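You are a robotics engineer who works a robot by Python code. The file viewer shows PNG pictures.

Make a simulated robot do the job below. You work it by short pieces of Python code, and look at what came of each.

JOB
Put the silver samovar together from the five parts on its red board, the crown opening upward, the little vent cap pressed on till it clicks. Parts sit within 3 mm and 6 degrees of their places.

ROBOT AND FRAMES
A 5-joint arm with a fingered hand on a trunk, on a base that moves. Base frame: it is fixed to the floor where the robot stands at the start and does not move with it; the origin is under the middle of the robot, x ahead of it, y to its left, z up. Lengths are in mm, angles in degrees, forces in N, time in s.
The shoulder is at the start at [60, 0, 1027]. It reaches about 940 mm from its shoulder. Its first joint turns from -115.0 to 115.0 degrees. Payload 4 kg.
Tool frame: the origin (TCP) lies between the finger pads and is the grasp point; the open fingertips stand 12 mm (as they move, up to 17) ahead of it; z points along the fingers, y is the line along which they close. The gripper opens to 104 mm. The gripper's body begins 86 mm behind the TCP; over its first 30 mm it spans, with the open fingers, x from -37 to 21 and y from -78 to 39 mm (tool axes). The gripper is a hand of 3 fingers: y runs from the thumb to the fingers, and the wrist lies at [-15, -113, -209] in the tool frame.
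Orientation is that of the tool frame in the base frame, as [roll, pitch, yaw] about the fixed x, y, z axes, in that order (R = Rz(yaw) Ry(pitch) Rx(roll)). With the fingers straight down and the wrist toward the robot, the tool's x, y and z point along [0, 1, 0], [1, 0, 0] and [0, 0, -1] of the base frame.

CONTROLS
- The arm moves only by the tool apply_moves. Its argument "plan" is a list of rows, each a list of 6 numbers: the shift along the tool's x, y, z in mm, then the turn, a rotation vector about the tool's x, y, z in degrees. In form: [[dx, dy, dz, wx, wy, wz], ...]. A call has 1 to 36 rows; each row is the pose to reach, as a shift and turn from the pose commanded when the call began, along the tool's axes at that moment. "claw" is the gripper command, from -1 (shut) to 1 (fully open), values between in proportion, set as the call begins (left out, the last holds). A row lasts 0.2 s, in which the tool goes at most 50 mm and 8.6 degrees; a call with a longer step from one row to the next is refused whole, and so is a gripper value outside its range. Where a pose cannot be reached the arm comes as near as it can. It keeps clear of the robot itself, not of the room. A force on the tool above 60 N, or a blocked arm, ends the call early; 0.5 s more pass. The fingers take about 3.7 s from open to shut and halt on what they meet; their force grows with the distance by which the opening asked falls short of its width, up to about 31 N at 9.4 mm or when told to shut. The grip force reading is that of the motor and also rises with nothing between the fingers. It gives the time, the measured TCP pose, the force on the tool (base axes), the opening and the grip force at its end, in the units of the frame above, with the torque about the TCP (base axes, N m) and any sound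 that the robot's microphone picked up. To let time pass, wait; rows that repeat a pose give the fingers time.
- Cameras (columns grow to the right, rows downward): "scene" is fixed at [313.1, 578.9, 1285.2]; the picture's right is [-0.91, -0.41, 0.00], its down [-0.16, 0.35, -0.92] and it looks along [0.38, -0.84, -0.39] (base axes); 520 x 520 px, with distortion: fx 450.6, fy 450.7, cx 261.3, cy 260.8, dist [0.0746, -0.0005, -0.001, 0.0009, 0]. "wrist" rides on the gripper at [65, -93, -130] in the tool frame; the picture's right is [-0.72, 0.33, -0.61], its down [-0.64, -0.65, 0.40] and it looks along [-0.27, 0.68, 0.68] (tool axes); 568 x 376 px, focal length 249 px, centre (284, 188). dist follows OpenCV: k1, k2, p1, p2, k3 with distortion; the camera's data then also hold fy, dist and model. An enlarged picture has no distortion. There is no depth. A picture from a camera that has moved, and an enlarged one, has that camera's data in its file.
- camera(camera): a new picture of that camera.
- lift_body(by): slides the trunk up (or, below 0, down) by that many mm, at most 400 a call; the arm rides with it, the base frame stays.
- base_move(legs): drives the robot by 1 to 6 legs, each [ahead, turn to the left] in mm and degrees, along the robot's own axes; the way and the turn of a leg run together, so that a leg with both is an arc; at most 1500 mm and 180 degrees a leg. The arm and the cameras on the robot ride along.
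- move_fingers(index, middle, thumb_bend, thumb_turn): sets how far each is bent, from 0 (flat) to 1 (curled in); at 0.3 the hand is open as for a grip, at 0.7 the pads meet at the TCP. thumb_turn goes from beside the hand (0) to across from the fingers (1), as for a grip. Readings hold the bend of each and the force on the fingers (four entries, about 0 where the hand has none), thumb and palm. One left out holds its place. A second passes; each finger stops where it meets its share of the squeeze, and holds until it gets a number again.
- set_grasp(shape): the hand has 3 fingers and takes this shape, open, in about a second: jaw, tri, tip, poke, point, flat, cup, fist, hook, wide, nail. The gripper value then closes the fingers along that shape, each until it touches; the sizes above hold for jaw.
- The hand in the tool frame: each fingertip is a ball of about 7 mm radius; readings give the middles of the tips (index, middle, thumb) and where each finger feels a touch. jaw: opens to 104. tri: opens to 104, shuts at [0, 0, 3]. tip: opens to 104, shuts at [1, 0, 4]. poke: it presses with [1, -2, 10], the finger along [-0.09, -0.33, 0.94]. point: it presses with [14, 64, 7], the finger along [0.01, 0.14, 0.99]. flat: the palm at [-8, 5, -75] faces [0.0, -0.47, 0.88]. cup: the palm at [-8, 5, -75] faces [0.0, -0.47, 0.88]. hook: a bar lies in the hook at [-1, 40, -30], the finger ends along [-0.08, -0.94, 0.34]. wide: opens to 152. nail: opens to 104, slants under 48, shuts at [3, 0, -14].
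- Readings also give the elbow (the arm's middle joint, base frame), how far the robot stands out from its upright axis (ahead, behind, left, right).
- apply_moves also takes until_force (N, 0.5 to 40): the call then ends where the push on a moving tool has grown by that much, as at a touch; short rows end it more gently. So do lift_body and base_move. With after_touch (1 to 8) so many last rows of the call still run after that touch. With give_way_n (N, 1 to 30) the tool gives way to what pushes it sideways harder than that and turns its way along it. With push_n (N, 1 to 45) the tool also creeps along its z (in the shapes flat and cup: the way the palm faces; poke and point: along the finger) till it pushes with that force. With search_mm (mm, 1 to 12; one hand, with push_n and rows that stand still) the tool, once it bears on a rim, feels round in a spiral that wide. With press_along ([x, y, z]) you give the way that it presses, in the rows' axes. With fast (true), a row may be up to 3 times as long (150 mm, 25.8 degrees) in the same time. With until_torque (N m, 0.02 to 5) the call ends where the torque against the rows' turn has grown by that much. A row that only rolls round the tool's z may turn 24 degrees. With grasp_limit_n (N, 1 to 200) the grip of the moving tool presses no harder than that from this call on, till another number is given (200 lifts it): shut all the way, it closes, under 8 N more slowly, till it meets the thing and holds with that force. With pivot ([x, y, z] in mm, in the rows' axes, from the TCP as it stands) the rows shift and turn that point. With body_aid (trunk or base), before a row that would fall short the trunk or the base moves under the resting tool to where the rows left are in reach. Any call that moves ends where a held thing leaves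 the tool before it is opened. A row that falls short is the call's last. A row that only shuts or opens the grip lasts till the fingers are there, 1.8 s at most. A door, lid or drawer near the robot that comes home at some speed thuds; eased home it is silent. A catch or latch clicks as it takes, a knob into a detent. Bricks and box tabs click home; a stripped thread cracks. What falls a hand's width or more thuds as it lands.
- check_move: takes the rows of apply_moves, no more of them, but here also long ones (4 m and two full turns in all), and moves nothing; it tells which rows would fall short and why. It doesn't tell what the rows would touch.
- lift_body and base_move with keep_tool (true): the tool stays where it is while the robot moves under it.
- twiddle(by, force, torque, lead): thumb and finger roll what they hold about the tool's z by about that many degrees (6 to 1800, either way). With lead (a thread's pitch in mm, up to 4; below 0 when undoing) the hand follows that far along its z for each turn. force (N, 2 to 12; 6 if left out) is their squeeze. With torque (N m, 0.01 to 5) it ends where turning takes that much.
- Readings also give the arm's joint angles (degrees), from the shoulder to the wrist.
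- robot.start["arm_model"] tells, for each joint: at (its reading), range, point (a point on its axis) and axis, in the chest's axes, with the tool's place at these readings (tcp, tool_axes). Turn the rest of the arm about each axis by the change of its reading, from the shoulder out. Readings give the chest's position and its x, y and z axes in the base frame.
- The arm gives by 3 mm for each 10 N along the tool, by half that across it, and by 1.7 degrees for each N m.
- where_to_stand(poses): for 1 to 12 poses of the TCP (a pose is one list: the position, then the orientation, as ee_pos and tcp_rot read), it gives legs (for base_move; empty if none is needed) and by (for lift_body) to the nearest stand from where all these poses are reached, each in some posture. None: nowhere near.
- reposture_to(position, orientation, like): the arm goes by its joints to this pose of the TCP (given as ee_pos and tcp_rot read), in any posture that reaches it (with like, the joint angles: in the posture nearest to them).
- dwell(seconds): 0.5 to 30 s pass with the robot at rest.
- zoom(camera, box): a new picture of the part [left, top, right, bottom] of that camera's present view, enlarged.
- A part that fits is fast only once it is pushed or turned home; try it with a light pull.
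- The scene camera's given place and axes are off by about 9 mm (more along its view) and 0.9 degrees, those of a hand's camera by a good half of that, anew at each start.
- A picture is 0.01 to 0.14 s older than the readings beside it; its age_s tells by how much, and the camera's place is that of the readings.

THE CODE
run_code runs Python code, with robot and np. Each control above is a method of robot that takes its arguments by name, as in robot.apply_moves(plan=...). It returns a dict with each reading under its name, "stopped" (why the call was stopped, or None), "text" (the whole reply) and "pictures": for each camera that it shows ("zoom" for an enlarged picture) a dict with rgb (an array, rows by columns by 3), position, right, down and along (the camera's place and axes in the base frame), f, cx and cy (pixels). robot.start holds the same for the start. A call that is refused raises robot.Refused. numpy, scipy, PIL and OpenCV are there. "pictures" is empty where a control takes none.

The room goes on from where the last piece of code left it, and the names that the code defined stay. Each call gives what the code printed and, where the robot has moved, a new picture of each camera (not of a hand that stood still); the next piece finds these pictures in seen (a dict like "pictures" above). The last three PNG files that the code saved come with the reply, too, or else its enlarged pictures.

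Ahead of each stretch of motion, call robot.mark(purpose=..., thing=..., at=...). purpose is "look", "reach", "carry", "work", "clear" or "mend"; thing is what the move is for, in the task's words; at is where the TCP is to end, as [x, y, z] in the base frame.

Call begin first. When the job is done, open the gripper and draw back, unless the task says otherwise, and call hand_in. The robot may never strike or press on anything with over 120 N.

Request:
begin()

```text
The code runs in /workdir/runs/start0.
t: 0.0
ee_pos: [588.4, -331.7, 1018.3]
tcp_rot: [-179.9, -0.4, 55.9]
force: [0.3, -0.3, 0.5]
wrist_torque: [0.01, -0.03, 0.01]
opening: 103.6
grasp_force: 0.1
shape: jaw
bend: [0.3, 0.3, 0.3, 0.97]
finger forces: [0.1, 0.0, 0.0, 0.1, 0.0, 0.1]
fingertips: [[6.3, 57.8, 3.3], [-11.5, 59.4, 3.8], [0.4, -59.0, 2.1]]
joint angles: [33.5, 22.9, 0.0, 88.8, 0.0, 31.3, 0.7]
elbow: [198.5, -91.7, 1323.4]
trunk travel left (down, up): [-540.0, 450.0]
robot x, y, heading: [-4.5, 2.7, -0.1]
stands out: [651.0, 286.0, 326.0, 391.0]
chest position: [0.2, 0.3, 1025.5]
chest axes: [[1.0, 0.0, 0.0], [0.0, 1.0, 0.0], [0.0, 0.0, 1.0]]
at 0 s; pictures: scene, wrist
```

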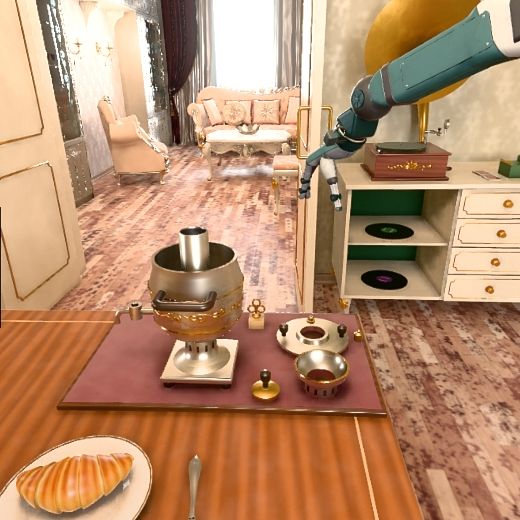

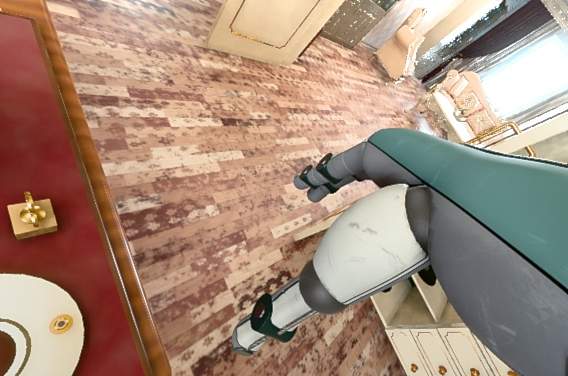

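```python
print(robot.start.keys())
print(robot.start['arm_model'])
for k,v in robot.start['pictures'].items():
    print(k,{a:b for a,b in v.items() if a!='rgb'})
from PIL import Image
def save(r,name,key='zoom'):
    p=r['pictures'][key]
    Image.fromarray(p['rgb']).save(name)
    return p
z1=save(robot.zoom(camera='scene',box=[235,285,375,425]),'z1.png')
z2=save(robot.zoom(camera='scene',box=[100,210,290,400]),'z2.png')
z3=save(robot.zoom(camera='wrist',box=[0,170,200,376]),'z3.png')
print({a:b for a,b in z1.items() if a!='rgb'}, z1['rgb'].shape)
```

```text
dict_keys(['stopped', 'text', 't', 'ee_pos', 'tcp_rot', 'force', 'wrist_torque', 'opening', 'grasp_force', 'shape', 'bend', 'finger forces', 'fingertips', 'joint angles', 'elbow', 'trunk travel left (down, up)', 'robot x, y, heading', 'stands out', 'chest position', 'chest axes', 'pictures', 'arm_model'])
{'at': [33.54, 22.88, 0.0, 88.79, 0.0, 31.34, 0.68], 'range': [[-112.0, 112.0], [-18.0, 155.0], [0.0, 0.0], [2.0, 147.0], [0.0, 0.0], [-115.0, 115.0], [-172.0, 172.0]], 'point': [[60.0, 0.0, -99.9], [60.0, 0.0, 0.1], [93.0, -21.9, 93.9], [198.6, -91.9, 298.2], [298.1, -157.8, 291.0], [484.9, -281.6, 202.0], [520.0, -304.9, 146.1]], 'axis': [[0.0, 0.0, -1.0], [0.5525, 0.8335, 0.0], [0.0, 0.0, 0.0], [0.5525, 0.8335, 0.0], [0.0, 0.0, 0.0], [0.5525, 0.8335, 0.0], [0.5016, -0.3325, -0.7987]], 'slides': [False, False, False, False, False, False, False], 'tcp': [588.1, -331.4, -7.1], 'tool_axes': [[0.5604, 0.8282, 0.0072], [0.8282, -0.5604, -0.0001], [0.0039, 0.006, -1.0]]}
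scene {'position': array([ 313.1,  578.9, 1285.2]), 'right': array([-0.9125, -0.409 ,  0.    ]), 'down': array([-0.1588,  0.3542, -0.9216]), 'along': array([ 0.377 , -0.841 , -0.3882]), 'f': 450.6, 'cx': 261.3, 'cy': 260.8, 'fy': 450.7, 'dist': array([ 0.0746, -0.0005, -0.001 ,  0.0009,  0.    ]), 'model': 'radial', 'age_s': 0.024}
wrist {'position': array([ 546.7, -226.6, 1150.7]), 'right': array([-0.1347, -0.7824,  0.6081]), 'down': array([-0.8979, -0.1633, -0.4089]), 'along': array([ 0.4192, -0.601 , -0.6805]), 'f': 249.2, 'cx': 284.0, 'cy': 188.0, 'age_s': 0.028}
{'position': array([ 313.1,  578.9, 1285.2]), 'right': array([-0.9125, -0.409 ,  0.    ]), 'down': array([-0.1588,  0.3542, -0.9216]), 'along': array([ 0.377 , -0.841 , -0.3882]), 'f': 1680.9, 'cx': 98.0, 'cy': -88.6, 'age_s': 0.024} (520, 520, 3)
at 0 s; pictures: z1.png, z2.png, z3.png
```

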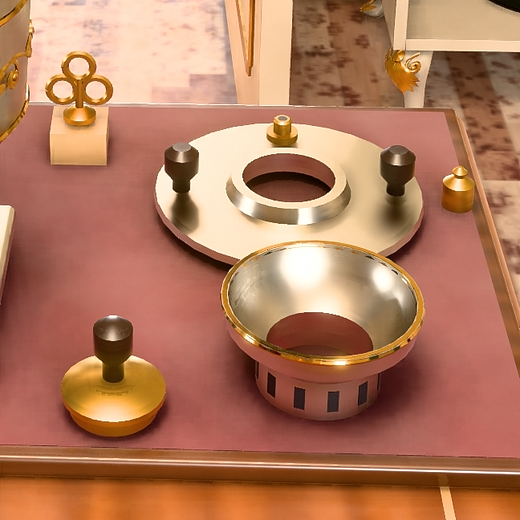

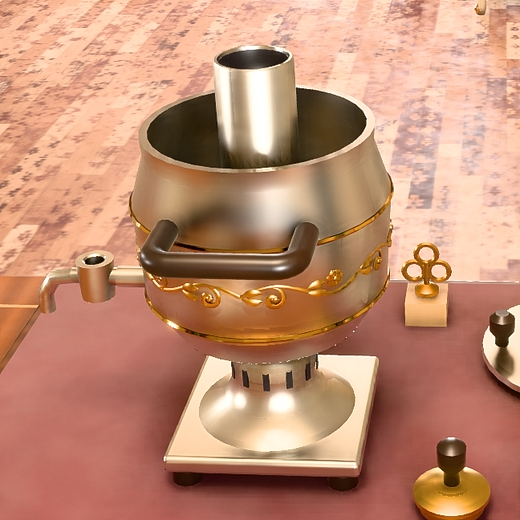

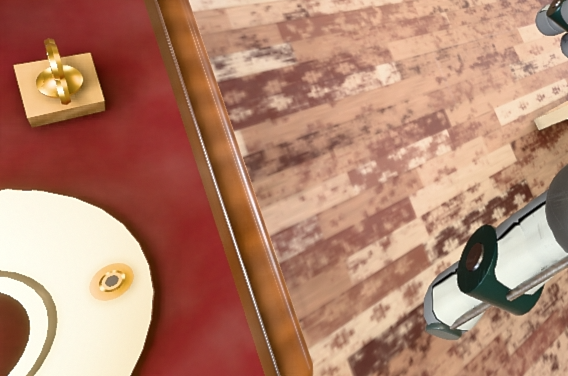

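```python
Z={}
def zoom(name,cam,box,scale=2):
    p=robot.zoom(camera=cam,box=box)['pictures']['zoom']
    Z[name]=p
    im=Image.fromarray(p['rgb'])
    im=im.resize((im.width*scale,im.height*scale),Image.LANCZOS)
    im.save(name+'.png')
    return p
zoom('s_key','scene',[230,285,285,340])
zoom('s_lid','scene',[270,290,370,390])
zoom('s_tap','scene',[105,280,165,340])
```

```text
at 0 s; pictures: s_key.png, s_lid.png, s_tap.png
```

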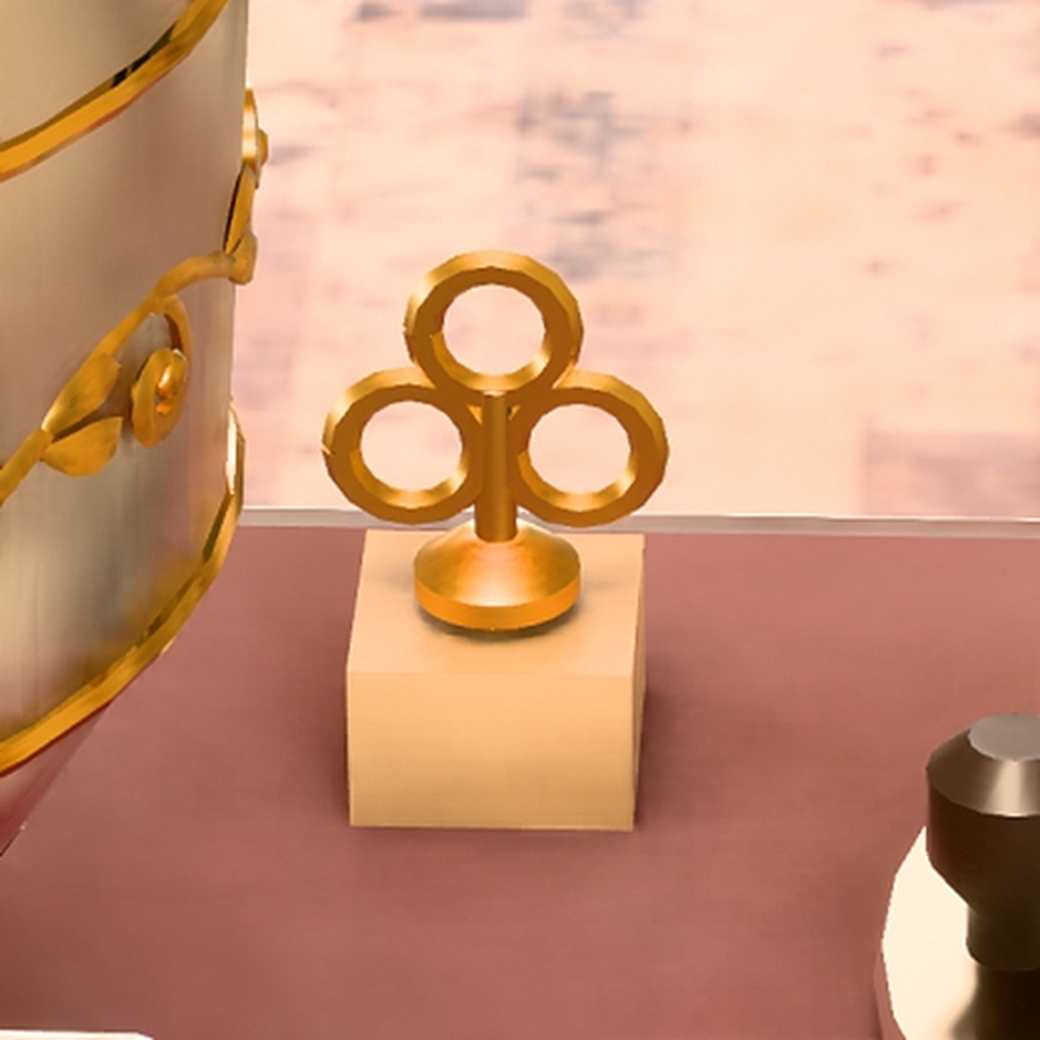

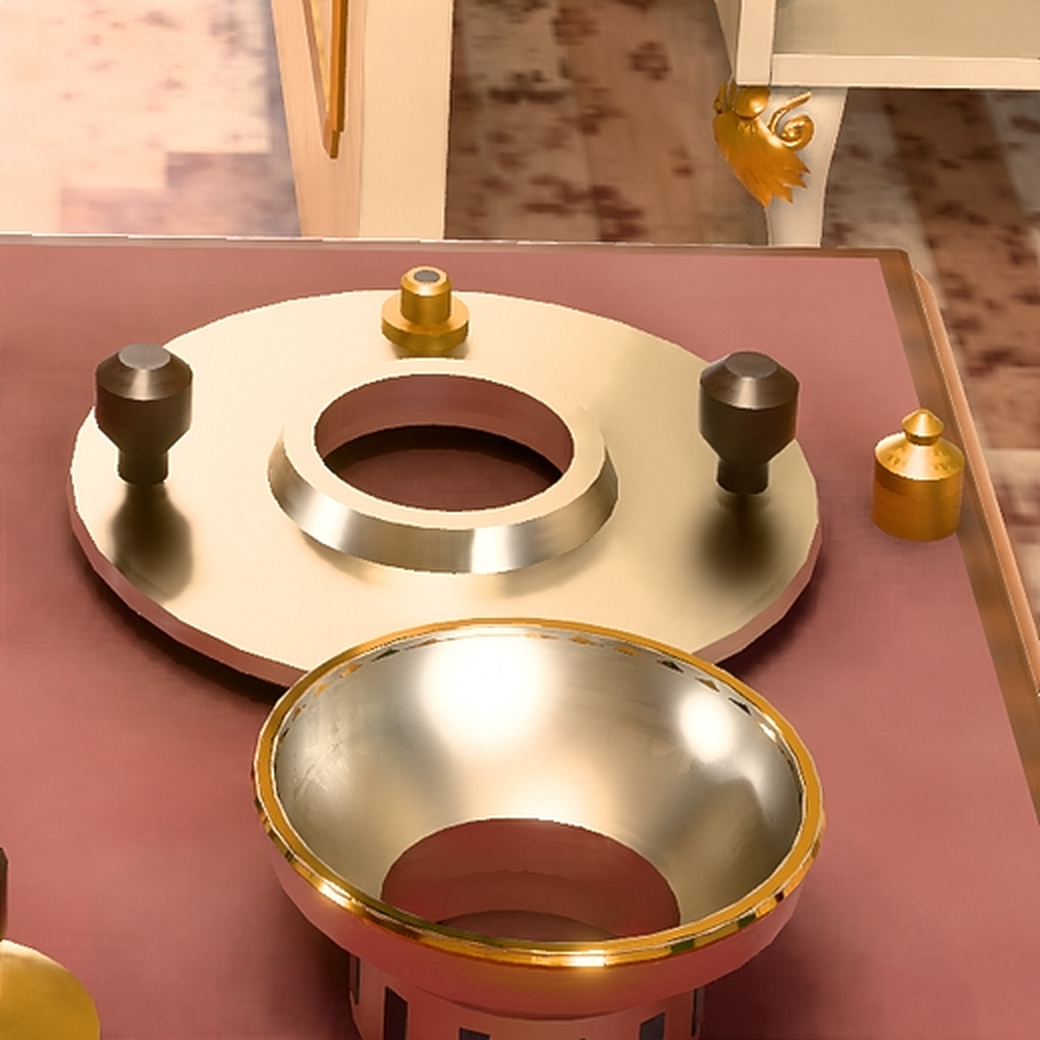

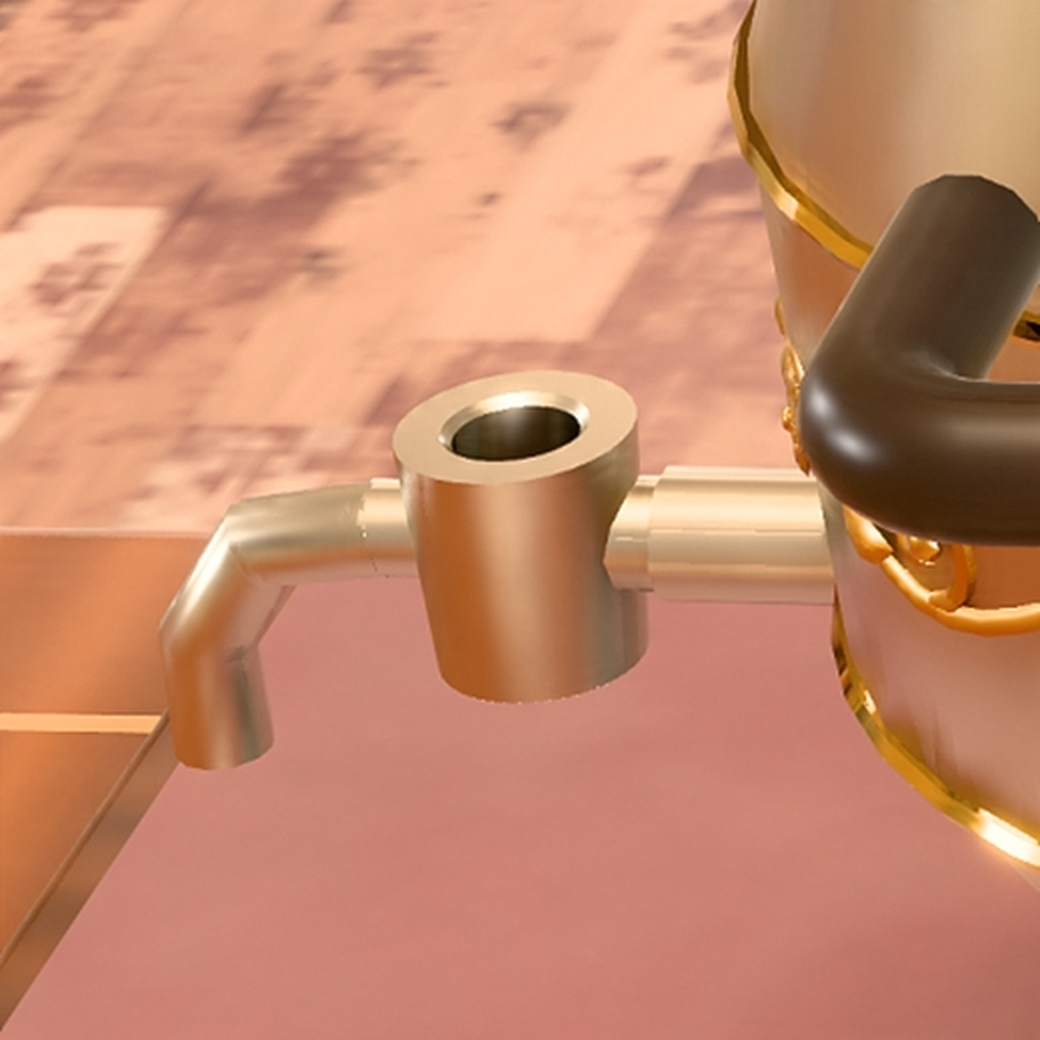

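```python
zoom('w_key','wrist',[0,180,95,243])
zoom('w_lid','wrist',[0,265,168,376])
zoom('s_body','scene',[145,215,250,320])
```

```text
at 0 s; pictures: w_key.png, w_lid.png, s_body.png
```

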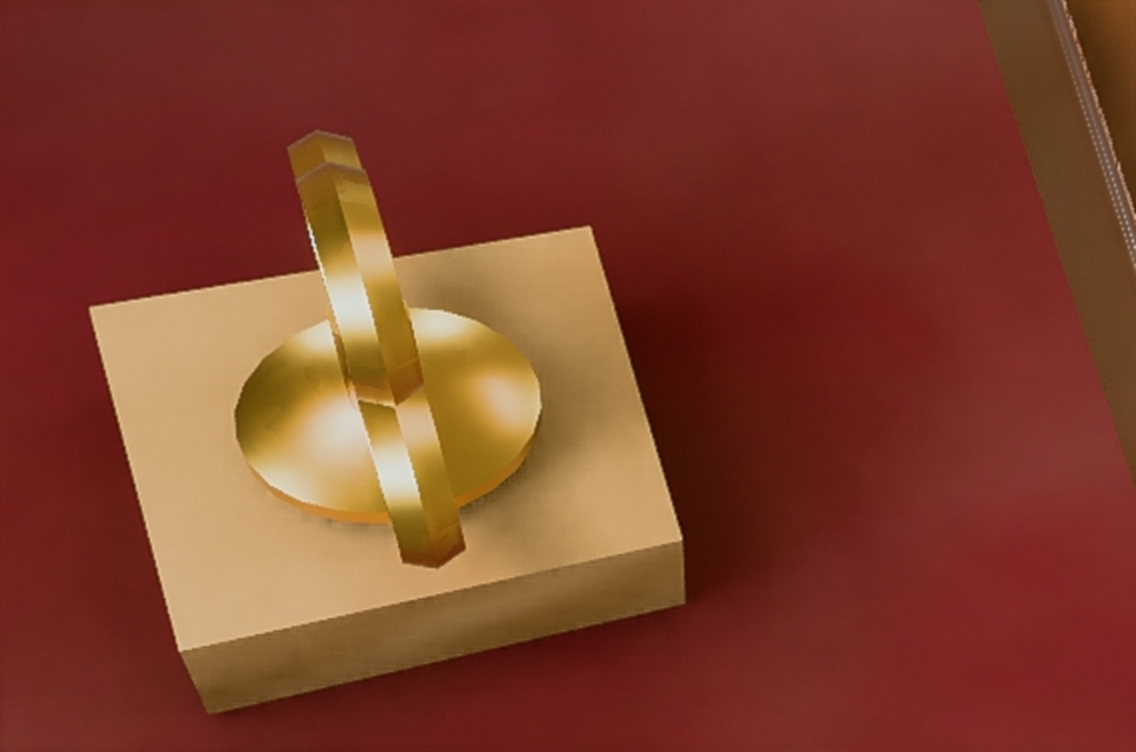

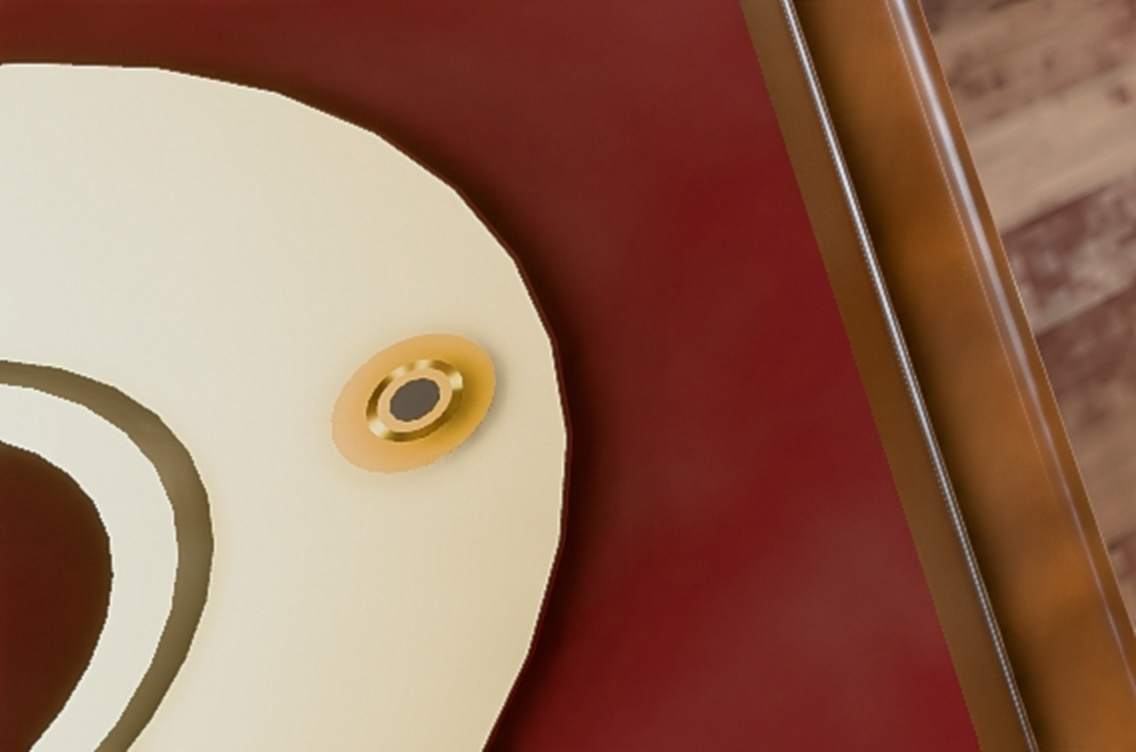

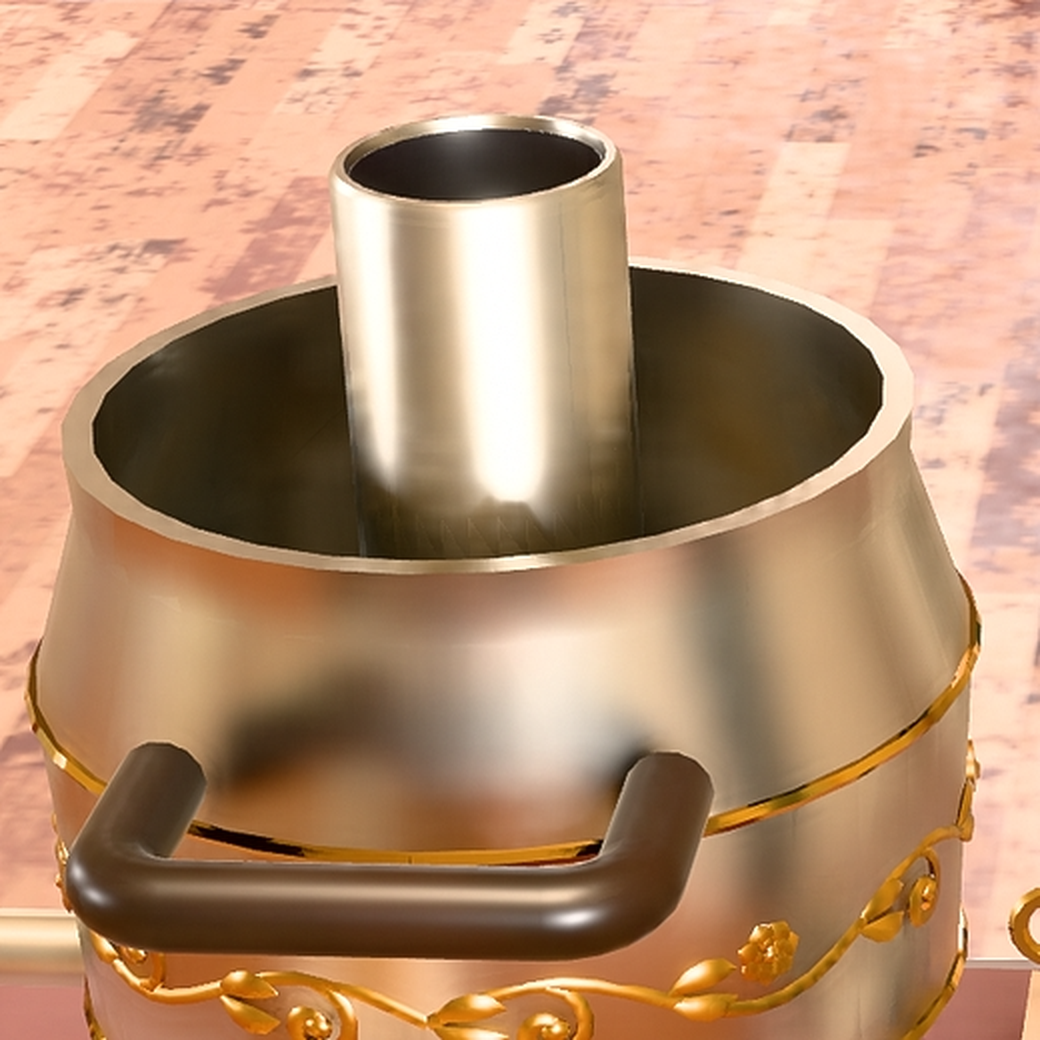

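```python
zoom('s_crown','scene',[285,335,360,410])
zoom('s_cap','scene',[240,360,290,410])
zoom('s_hand','scene',[285,135,370,220])
```

```text
at 0 s; pictures: s_crown.png, s_cap.png, s_hand.png
```

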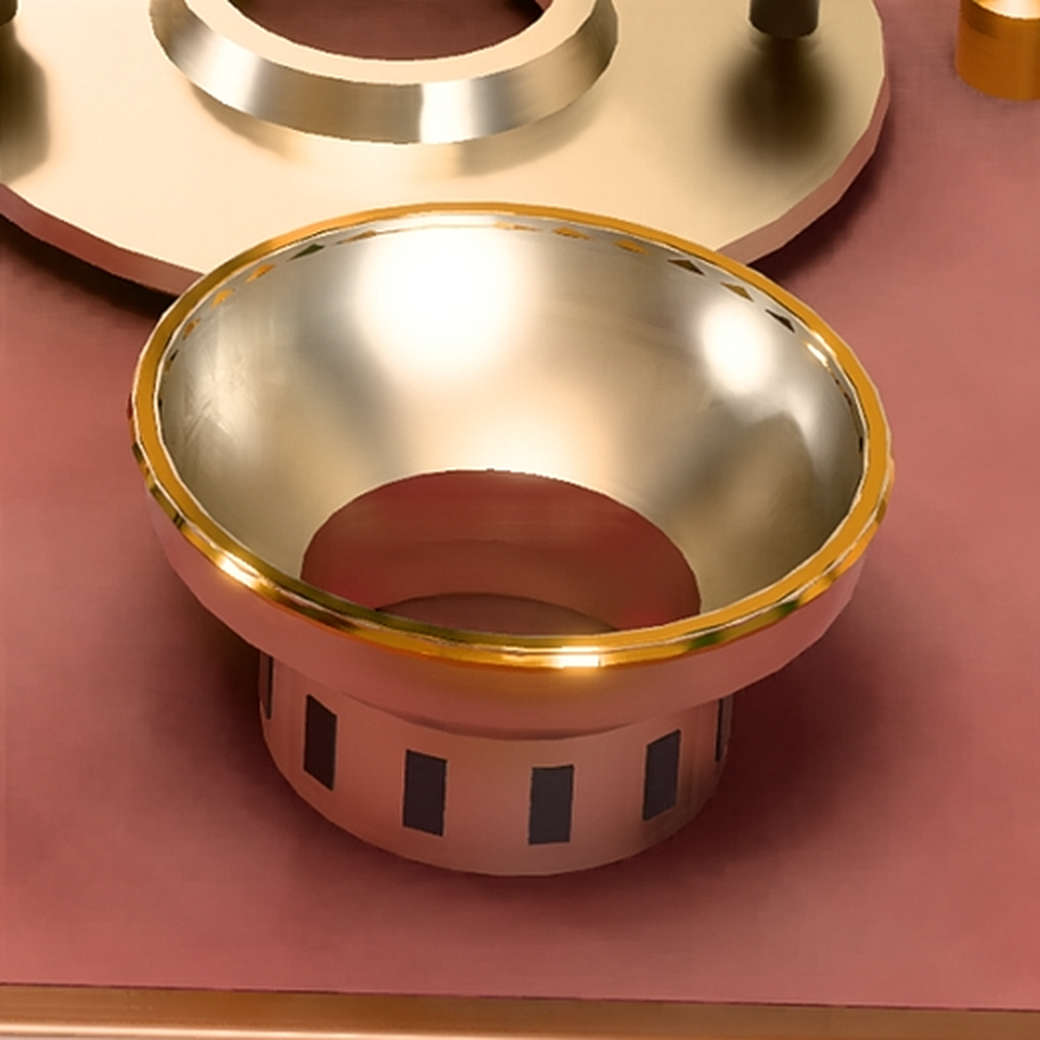

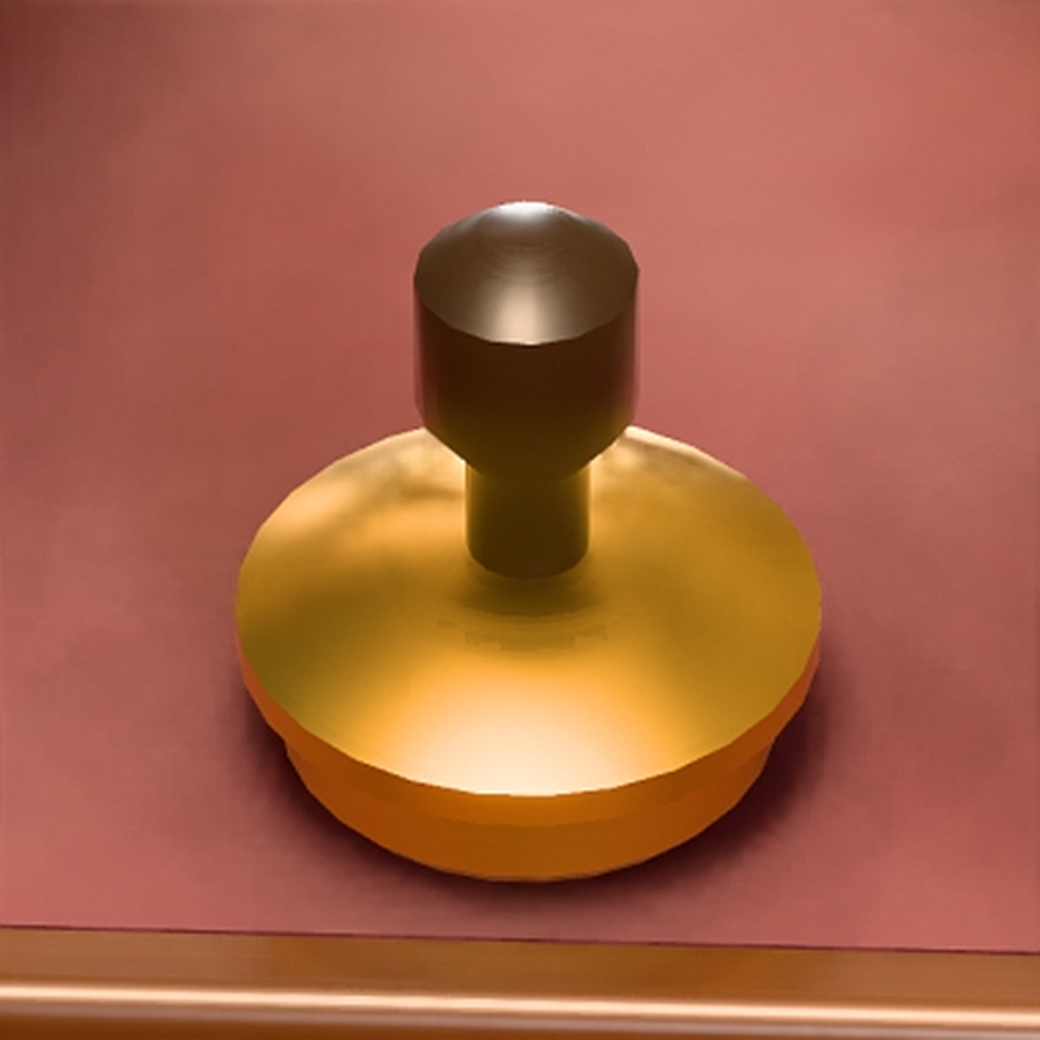

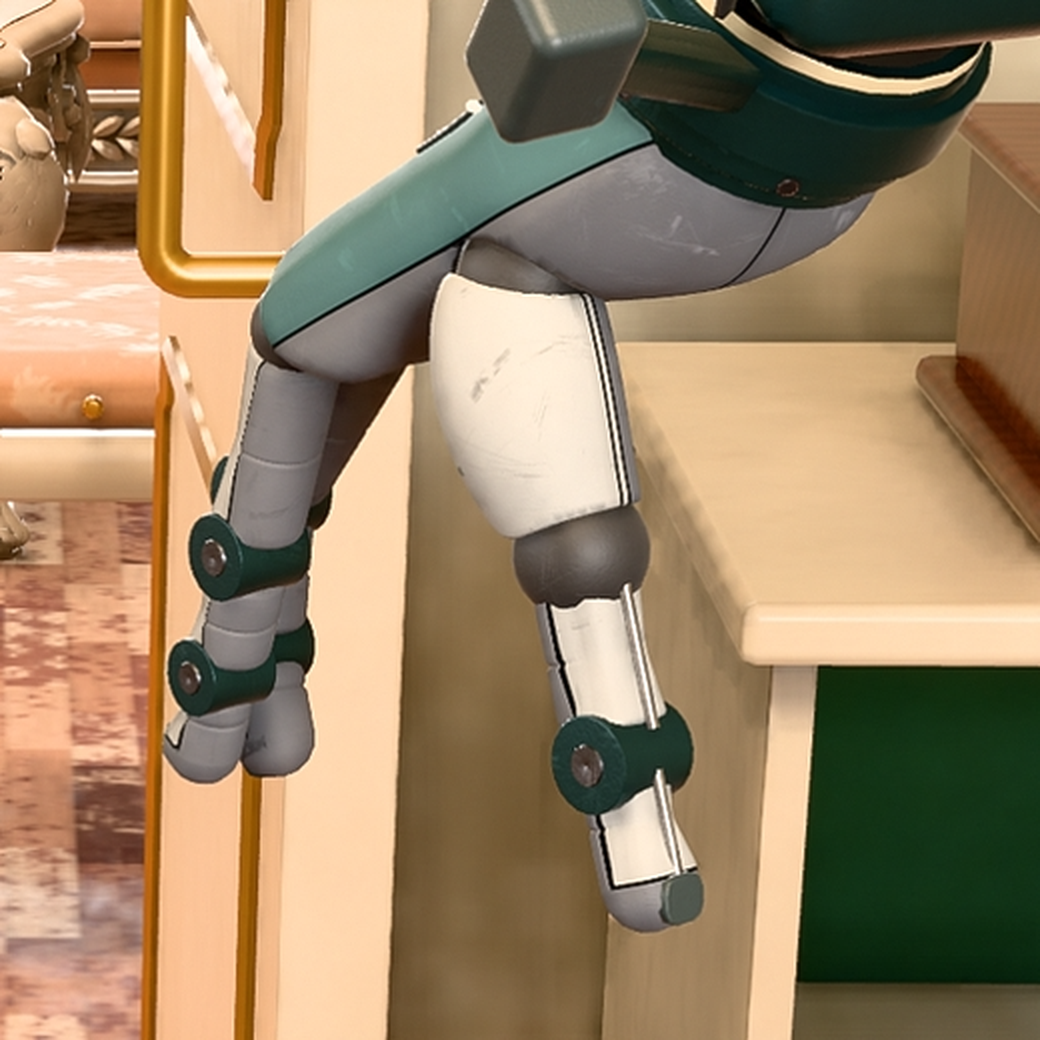

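```python
from scipy.spatial.transform import Rotation as Rot
from scipy.optimize import least_squares
np.set_printoptions(precision=2,suppress=True,linewidth=160)
def ray(p,U,V,s=2):
    d=p['right']*(U/s-p['cx'])/p['f']+p['down']*(V/s-p['cy'])/p['f']+p['along']
    return np.array(p['position'],float),d/np.linalg.norm(d)
def proj(p,X,s=2):
    d=np.array(X,float)-p['position']
    z=d@p['along']
    return np.stack([(p['f']*(d@p['right'])/z+p['cx'])*s,(p['f']*(d@p['down'])/z+p['cy'])*s],-1)
def tri(rays):
    A=np.zeros((3,3));b=np.zeros(3)
    for o,d in rays:
        M=np.eye(3)-np.outer(d,d);A+=M;b+=M@o
    X=np.linalg.solve(A,b)
    return X,[float(np.linalg.norm(np.cross(X-o,d))) for o,d in rays]
def onz(p,U,V,z,s=2):
    o,d=ray(p,U,V,s);return o+d*(z-o[2])/d[2]
def RR(r): return Rot.from_euler('xyz',r['tcp_rot'],degrees=True).as_matrix()
print('vent',tri([ray(Z['s_lid'],426,275),ray(Z['w_lid'],414,400)]))
# block top corners
for s,w in [((347,672),(90,307)),((634,677),(179,651)),((645,534),(682,538)),((367,530),(591,226))]:
    print(tri([ray(Z['s_key'],*s),ray(Z['w_key'],*w)]))
print('bottom',tri([ray(Z['s_key'],633,830),ray(Z['w_key'],209,714)]))
st=robot.start
for t in st['fingertips']:
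    X=np.array(st['ee_pos'])+RR(st)@np.array(t)
    print(X,proj(Z['s_hand'],X),proj(st['pictures']['wrist'],X,1))
print({k:(Z[k]['f'],Z[k]['cx'],Z[k]['cy']) for k in Z})
```

```text
vent (array([ 558.57, -224.4 ,  807.03]), [0.021023566014131197, 0.021023566013843618])
(array([ 674.5 , -162.12,  801.81]), [0.5448729338980348, 0.5448729338980516])
(array([ 645.02, -173.96,  802.01]), [0.3790209875800392, 0.37902098757980857])
(array([ 656.74, -203.19,  802.4 ]), [0.2240129771313754, 0.22401297713136462])
(array([ 686.14, -191.4 ,  802.09]), [0.4367514730311636, 0.4367514730310482])
bottom (array([ 645.1 , -174.03,  782.27]), [0.40466721070517775, 0.40466721070547773])
[ 639.8  -358.87 1014.94] [176.49 801.51] [293.91 180.34]
[ 631.15 -374.5  1014.32] [248.96 789.42] [308.57 192.7 ]
[ 539.77 -298.28 1016.31] [618.22 946.28] [237.22 325.97]
{'s_key': (4260.2, 295.7, -228.1), 's_lid': (2352.6, -45.0, -151.5), 's_tap': (3923.0, 1352.4, -166.1), 'w_key': (1487.6, 1695.0, 47.7), 'w_lid': (842.7, 960.2, -259.6), 's_body': (2232.5, 574.8, 226.7), 's_crown': (3140.1, -163.7, -513.2), 's_cap': (4697.7, 221.7, -1027.7), 's_hand': (2768.8, -144.4, 768.3)}
at 0 s; pictures: none, as the robot has not moved
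```

```python
zoom('s_board_l','scene',[45,300,165,420])
zoom('s_board_r','scene',[280,305,400,425])
zoom('s_base','scene',[150,315,250,415])
```

```text
at 0 s; pictures: s_board_l.png, s_board_r.png, s_base.png
```

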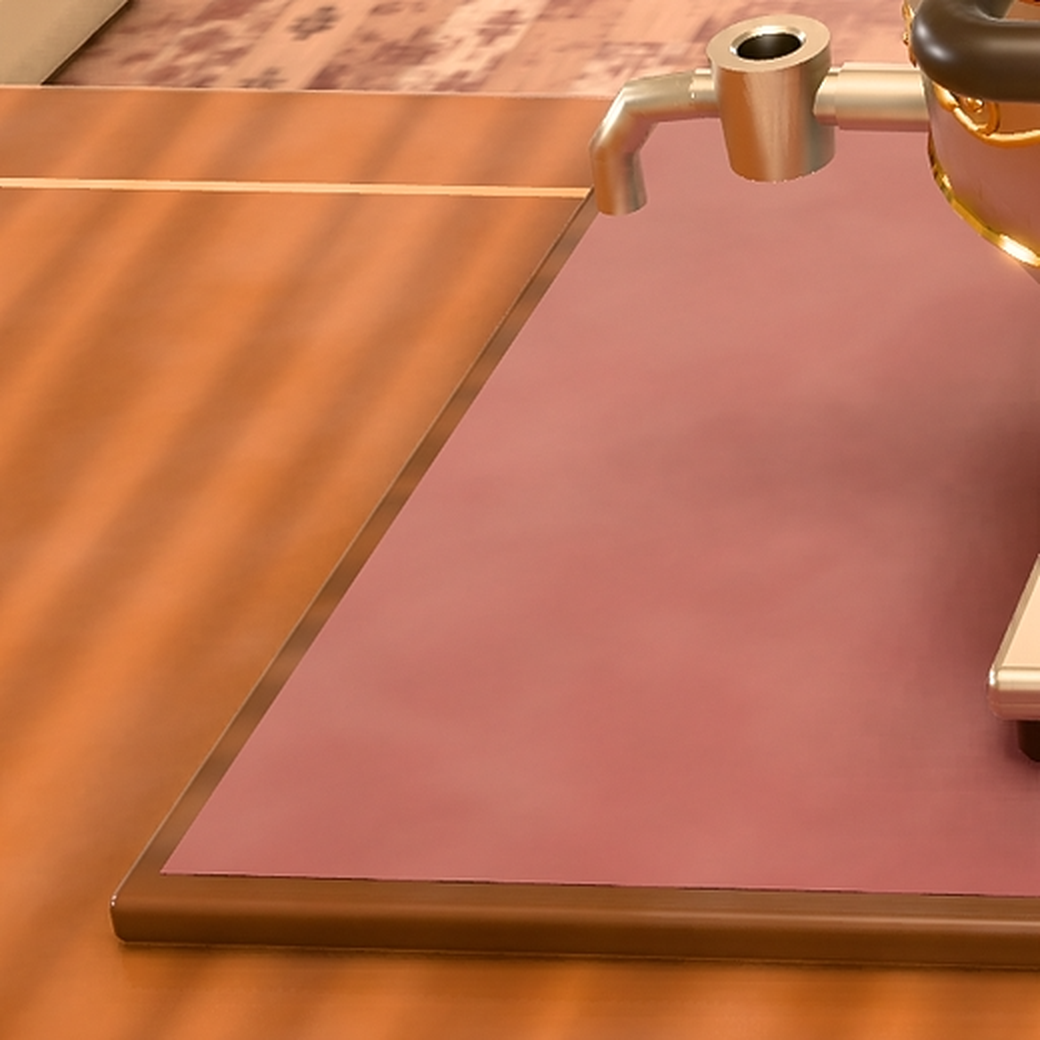

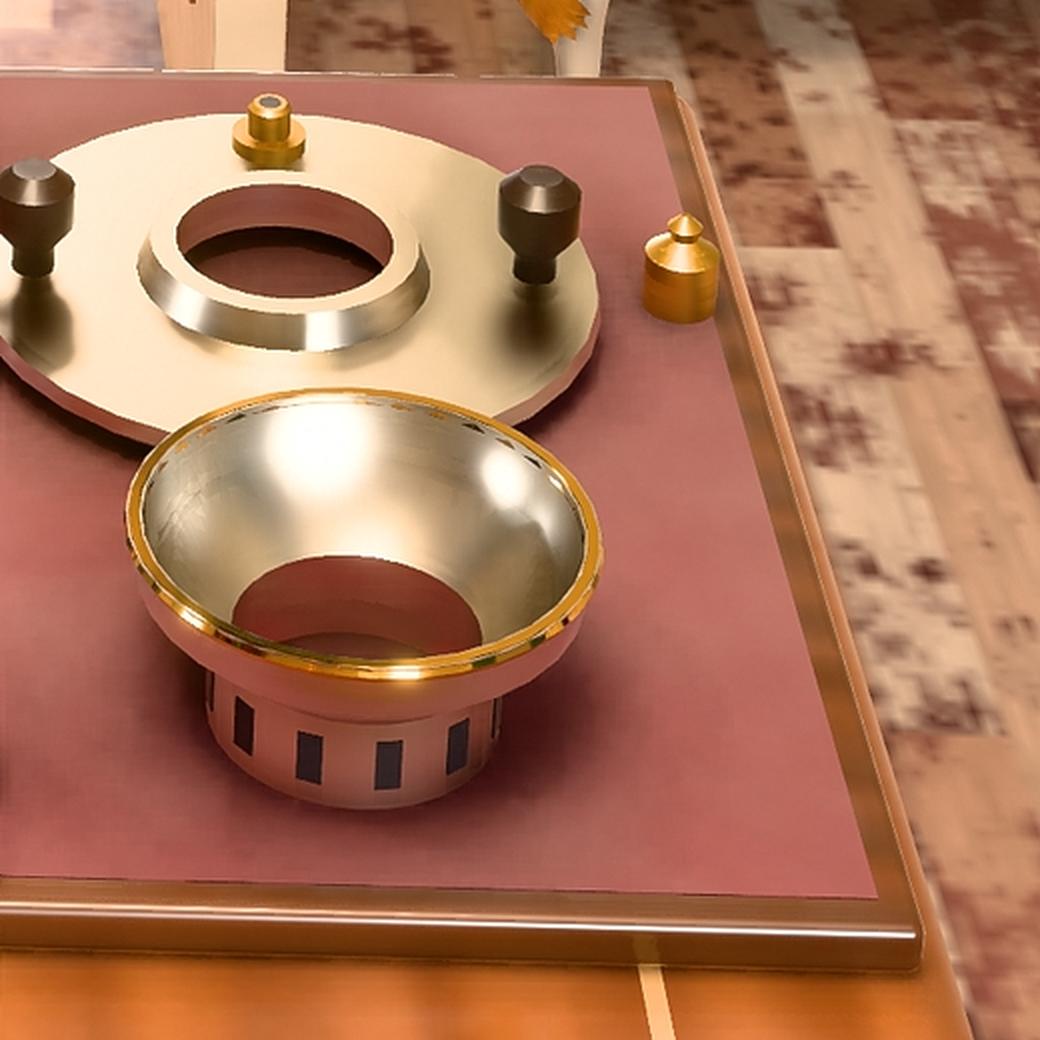

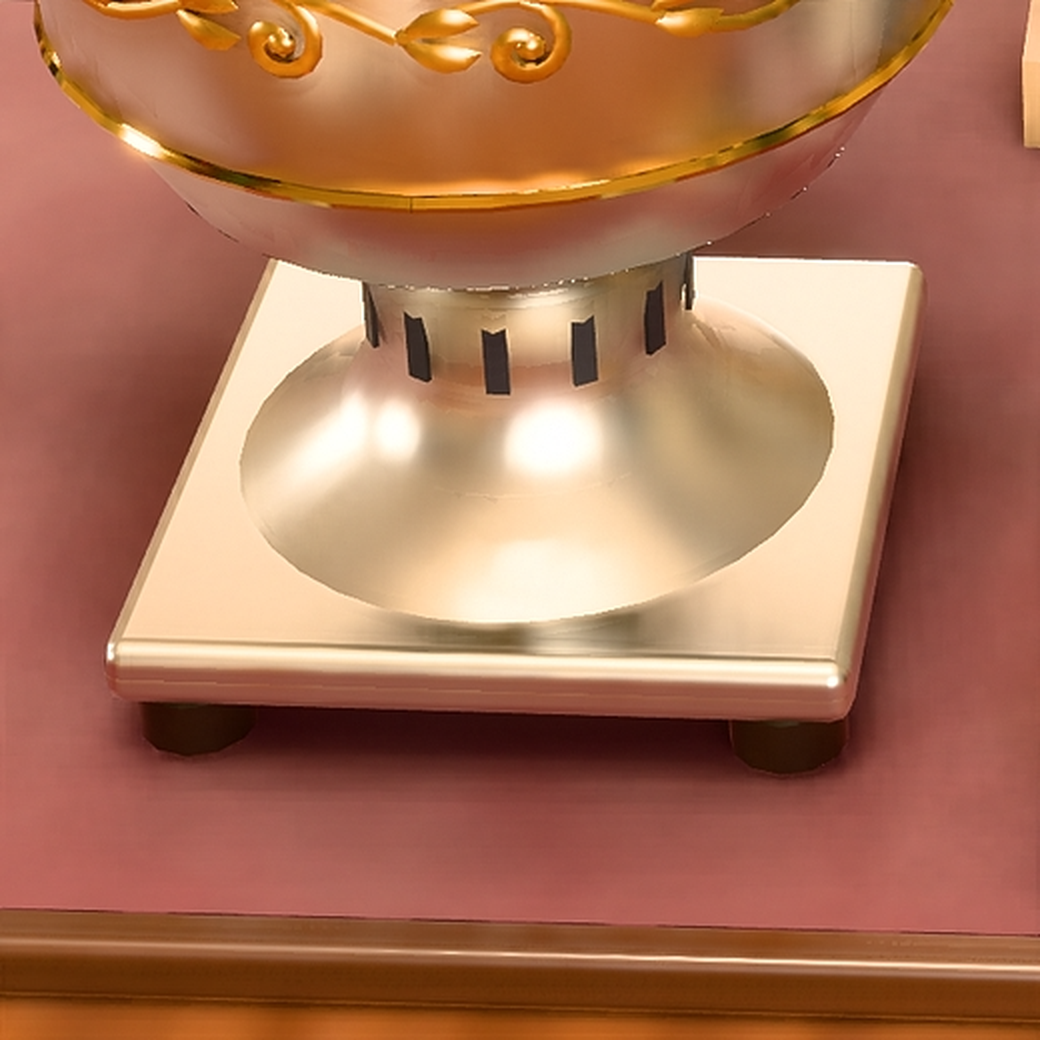

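```python
zb=782
def circ(p,pts,z):
    P=np.array([onz(p,*q,z)[:2] for q in pts])
    A=np.c_[2*P,np.ones(len(P))];b=(P**2).sum(1)
    s=np.linalg.lstsq(A,b,rcond=None)[0]
    r=np.sqrt(s[2]+s[:2]@s[:2])
    return s[:2],r,np.std(np.linalg.norm(P-s[:2],axis=1))
def circ_ax(p,pts,c,z0=850):
    f=lambda x: np.array([np.linalg.norm(onz(p,*q,x[0])[:2]-c)-x[1] for q in pts])
    s=least_squares(f,[z0,20]);return s.x,np.std(s.fun)
def z_ax(p,U,V,c):
    o,d=ray(p,U,V);t=(np.array(c)-o[:2])@d[:2]/(d[:2]@d[:2]);X=o+t*d
    return X[2],np.linalg.norm(X[:2]-c)
print('board',onz(Z['s_board_l'],161,873,zb),onz(Z['s_board_r'],878,897,zb),onz(Z['s_board_r'],648,87,zb))
f1=circ(Z['s_base'],[(143,735),(160,751),(188,756),(222,751),(246,738)],zb);f2=circ(Z['s_base'],[(729,745),(745,767),(780,774),(820,768),(843,750)],zb)
print('feet',f1,f2)
for z in (795,800,803,805):
    print(z,'foot ring',circ(Z['s_base'],[(240,462),(262,528),(340,592),(500,623),(660,597),(780,530),(833,430),(800,355),(290,368)],z), onz(Z['s_base'],122,640,z),onz(Z['s_base'],835,658,z))
print('crown bottom',circ(Z['s_crown'],[(262,735),(300,800),(400,857),(520,876),(640,852),(710,795)],zb))
print('cap bottom',circ(Z['s_cap'],[(287,752),(330,815),(420,866),(525,882),(640,864),(730,812),(770,755)],zb))
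print('ventcap bottom',circ(Z['s_lid'],[(873,518),(885,533),(915,541),(945,536),(960,522)],zb))
for z in (790,795,800,805):
    print(z,'lid hole',circ(Z['s_lid'],[(314,440),(340,398),(440,373),(540,400),(574,445),(540,490),(445,511),(345,484)],z),'rim',circ(Z['s_lid'],[(72,470),(100,560),(200,645),(290,675),(730,650),(800,570),(818,510),(660,340),(500,293),(350,290),(200,330)],z))
print('wrist lid', [ (z,circ(Z['w_lid'],[(160,69),(278,93),(378,134),(455,189),(514,259),(551,341),(566,432),(562,535),(535,645),(487,748)],z)) for z in (790,795)])
```

```text
board [855.36 162.75 782.  ] [374.76 -31.24 782.  ] [ 485.12 -313.05  782.  ]
feet (array([722.15,  57.63]), np.float64(9.902771085073649), np.float64(0.057197709361908766)) (array([630.31,  21.59]), np.float64(10.005311776998635), np.float64(0.17920537093175276))
795 foot ring (array([701.84, -18.41]), np.float64(52.412529013952216), np.float64(0.3347541558562948)) [735.47  59.42 795.  ] [624.59  14.98 795.  ]
800 foot ring (array([697.87, -12.32]), np.float64(51.87792549484159), np.float64(0.33133969078225384)) [731.16  64.72 800.  ] [621.41  20.73 800.  ]
803 foot ring (array([695.49,  -8.66]), np.float64(51.55716338337162), np.float64(0.32929101173787745)) [728.58  67.9  803.  ] [619.51  24.18 803.  ]
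805 foot ring (array([693.91,  -6.22]), np.float64(51.3433219757398), np.float64(0.32792522570826727)) [726.86  70.02 805.  ] [618.24  26.48 805.  ]
crown bottom (array([480.17, -41.97]), np.float64(28.739580006063633), np.float64(0.11520703075912446))
cap bottom (array([558.61,  14.5 ]), np.float64(20.01281587504343), np.float64(0.07258669998027521))
ventcap bottom (array([ 454.72, -215.52]), np.float64(8.404526504817118), np.float64(0.2910679247035536))
790 lid hole (array([ 543.65, -192.37]), np.float64(25.453868110515028), np.float64(0.4582832161864141)) rim (array([ 539.53, -178.26]), np.float64(73.15888555016983), np.float64(1.2006577031251724))
795 lid hole (array([ 541.32, -184.58]), np.float64(25.196862172402163), np.float64(0.4536559623879434)) rim (array([ 537.24, -170.61]), np.float64(72.4202053648903), np.float64(1.18853474570265))
800 lid hole (array([ 538.99, -176.79]), np.float64(24.93985623429615), np.float64(0.44902870858942734)) rim (array([ 534.96, -162.97]), np.float64(71.68152517960996), np.float64(1.1764117882801597))
805 lid hole (array([ 536.66, -169.  ]), np.float64(24.682850296180693), np.float64(0.4444014547909784)) rim (array([ 532.67, -155.32]), np.float64(70.94284499432881), np.float64(1.164288830857652))
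wrist lid [(790, (array([ 537.23, -173.03]), np.float64(71.9206867940305), np.float64(0.10913187748278001))), (795, (array([ 537.36, -173.77]), np.float64(70.92372689946774), np.float64(0.10761909847691348)))]
at 0 s; pictures: none, as the robot has not moved
```

```python
m=(f1[0]+f2[0])/2;e=(f1[0]-f2[0]);cb=m+np.array([e[1],-e[0]])/2
print('body axis',cb, np.degrees(np.arctan2(e[1],e[0])))
print('rim outer',circ_ax(Z['s_body'],[(62,440),(85,492),(170,540),(300,567),(450,574),(600,562),(760,520),(880,452),(913,395),(880,330),(780,282),(640,258),(330,277),(200,310),(100,372)],cb))
print('rim inner',circ_ax(Z['s_body'],[(93,435),(115,485),(200,530),(320,552),(450,559),(600,545),(750,505),(860,440),(884,390),(850,330),(760,289),(640,268),(330,287),(200,325),(115,382)],cb))
print('chim inner',circ_ax(Z['s_body'],[(348,172),(380,192),(460,200),(550,190),(602,160),(570,137),(490,128),(400,140)],cb))
print('chim outer',circ_ax(Z['s_body'],[(331,175),(380,205),(460,211),(560,199),(622,160),(580,125),(490,114),(390,128)],cb))
cl=np.array([537.3,-172.5])
print('lid hole',circ_ax(Z['s_lid'],[(314,440),(340,398),(440,373),(540,400),(574,445),(540,490),(445,511),(345,484)],cl))
print('lid collar top outer',circ_ax(Z['s_lid'],[(284,440),(310,490),(380,522),(450,528),(540,511),(595,475),(606,445)],cl))
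print('lid collar bottom',circ_ax(Z['s_lid'],[(267,475),(290,525),(370,565),(450,574),(550,555),(605,515),(618,480)],cl))
print('lid rim top',circ_ax(Z['s_lid'],[(72,470),(82,530),(115,580),(195,630),(290,665),(730,650),(800,565),(818,510),(660,340),(500,293),(350,290),(200,330)],cl))
for z in (815,820,825,830): print(z,onz(Z['s_lid'],144,357,z),onz(Z['s_lid'],750,364,z),(onz(Z['s_lid'],144,357,z)+onz(Z['s_lid'],750,364,z))/2)
cc=np.array([480.17,-41.97])
print('crown rim',circ_ax(Z['s_crown'],[(129,410),(165,510),(260,600),(400,655),(560,670),(720,645),(850,565),(893,470),(860,350),(740,262),(480,202),(300,232),(175,300)],cc))
print('crown throat',circ_ax(Z['s_crown'],[(302,570),(330,520),(400,482),(490,469),(600,487),(675,540),(699,600)],cc))
print('crown band low',circ_ax(Z['s_crown'],[(160,545),(200,600),(255,645),(770,675),(825,635),(860,580)],cc))
print('crown inner bottom',circ_ax(Z['s_crown'],[(378,610),(430,597),(490,593),(560,605),(612,630)],cc))
ck=np.array([558.61,14.5])
print('cap rim',circ_ax(Z['s_cap'],[(237,600),(262,690),(380,772),(525,796),(670,773),(790,690),(821,600),(790,520),(700,452),(350,452),(265,520)],ck))
print('cap knob top edge',circ_ax(Z['s_cap'],[(414,275),(430,312),(480,340),(527,345),(580,338),(625,310),(639,275)],ck))
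print('cap top',z_ax(Z['s_cap'],527,208,ck),'knob low',z_ax(Z['s_cap'],527,395,ck),'neck bottom',z_ax(Z['s_cap'],527,540,ck))
cv=np.array([454.72,-215.52])
print('vcap',circ_ax(Z['s_lid'],[(875,455),(885,472),(920,481),(955,473),(965,458)],cv),z_ax(Z['s_lid'],923,409,cv))
u=e/np.linalg.norm(e)
for d in (100,105,110,115,120):
    print(d,z_ax(Z['s_tap'],516,426,cb+u*d),cb+u*d)
kc=np.array([665.6,-182.7])
for q in [(494,252),(494,328),(495,450),(497,575),(497,535)]: print(q,z_ax(Z['s_key'],*q,kc))
```

```text
body axis [694.25  -6.31] 21.42412883751264
rim outer (array([1004.26,   70.29]), np.float64(1.0926100291628447))
rim inner (array([1004.47,   65.18]), np.float64(1.0879431184300805))
chim inner (array([1045.97,   19.13]), np.float64(1.4323202965110389))
chim outer (array([1046.31,   23.97]), np.float64(1.010375648909386))
lid hole (array([1285.2 ,  784.13]), np.float64(0.0))
lid collar top outer (array([802.55,  30.6 ]), np.float64(1.131864548216669))
lid collar bottom (array([794.46,  33.43]), np.float64(1.0629718221867184))
lid rim top (array([1285.2 ,  784.13]), np.float64(0.0))
815 [ 594.18 -158.61  815.  ] [ 486.72 -203.92  815.  ] [ 540.45 -181.26  815.  ]
820 [ 591.2  -150.77  820.  ] [ 484.88 -195.6   820.  ] [ 538.04 -173.18  820.  ]
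825 [ 588.21 -142.92  825.  ] [ 483.03 -187.27  825.  ] [ 535.62 -165.1   825.  ]
830 [ 585.22 -135.08  830.  ] [ 481.18 -178.95  830.  ] [ 533.2  -157.01  830.  ]
crown rim (array([826.63,  46.81]), np.float64(0.7363686210731288))
crown throat (array([1285.2 ,  642.96]), np.float64(1.5391614088008317e-11))
crown band low (array([816.32,  43.96]), np.float64(0.06824063575753612))
crown inner bottom (array([1285.2 ,  642.96]), np.float64(3.269539292252377e-10))
cap rim (array([1285.2 ,  615.49]), np.float64(1.712688430044995e-11))
cap knob top edge (array([825.21,   8.93]), np.float64(0.1979680357509856))
cap top (np.float64(831.6935016275597), np.float64(0.22496744616449849)) knob low (np.float64(813.66261073891), np.float64(0.1623844976616928)) neck bottom (np.float64(799.4459970172634), np.float64(0.1130404016283093))
vcap (array([1285.2 ,  806.94]), np.float64(1.4609815852328495e-11)) (np.float64(806.4269999804644), np.float64(0.4003984563024998))
100 (np.float64(911.8989852090842), np.float64(10.369090301068455)) [787.34  30.22]
105 (np.float64(911.0088304921794), np.float64(5.677612796063051)) [792.    32.04]
110 (np.float64(910.1186757752746), np.float64(0.986135291057571)) [796.65  33.87]
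115 (np.float64(909.2285210583698), np.float64(3.705342213947914)) [801.31  35.69]
120 (np.float64(908.3383663414648), np.float64(8.396819718953385)) [805.96  37.52]
(494, 252) (np.float64(846.6443364703382), np.float64(0.6615653174103032))
(494, 328) (np.float64(837.1440594768808), np.float64(0.7035494489861285))
(495, 450) (np.float64(821.7365321904072), np.float64(0.6597757215748207))
(497, 575) (np.float64(805.7461701093748), np.float64(0.5045284882957422))
(497, 535) (np.float64(810.885155980046), np.float64(0.48252019336775404))
at 0 s; pictures: none, as the robot has not moved
```

```python
zoom('w_hand','wrist',[200,120,568,376])
zoom('w_all','wrist',[0,0,568,376])
zoom('s_all','scene',[0,0,520,520])
sc=Z['s_all']
```

```text
at 0 s; pictures: w_hand.png, w_all.png, s_all.png
```

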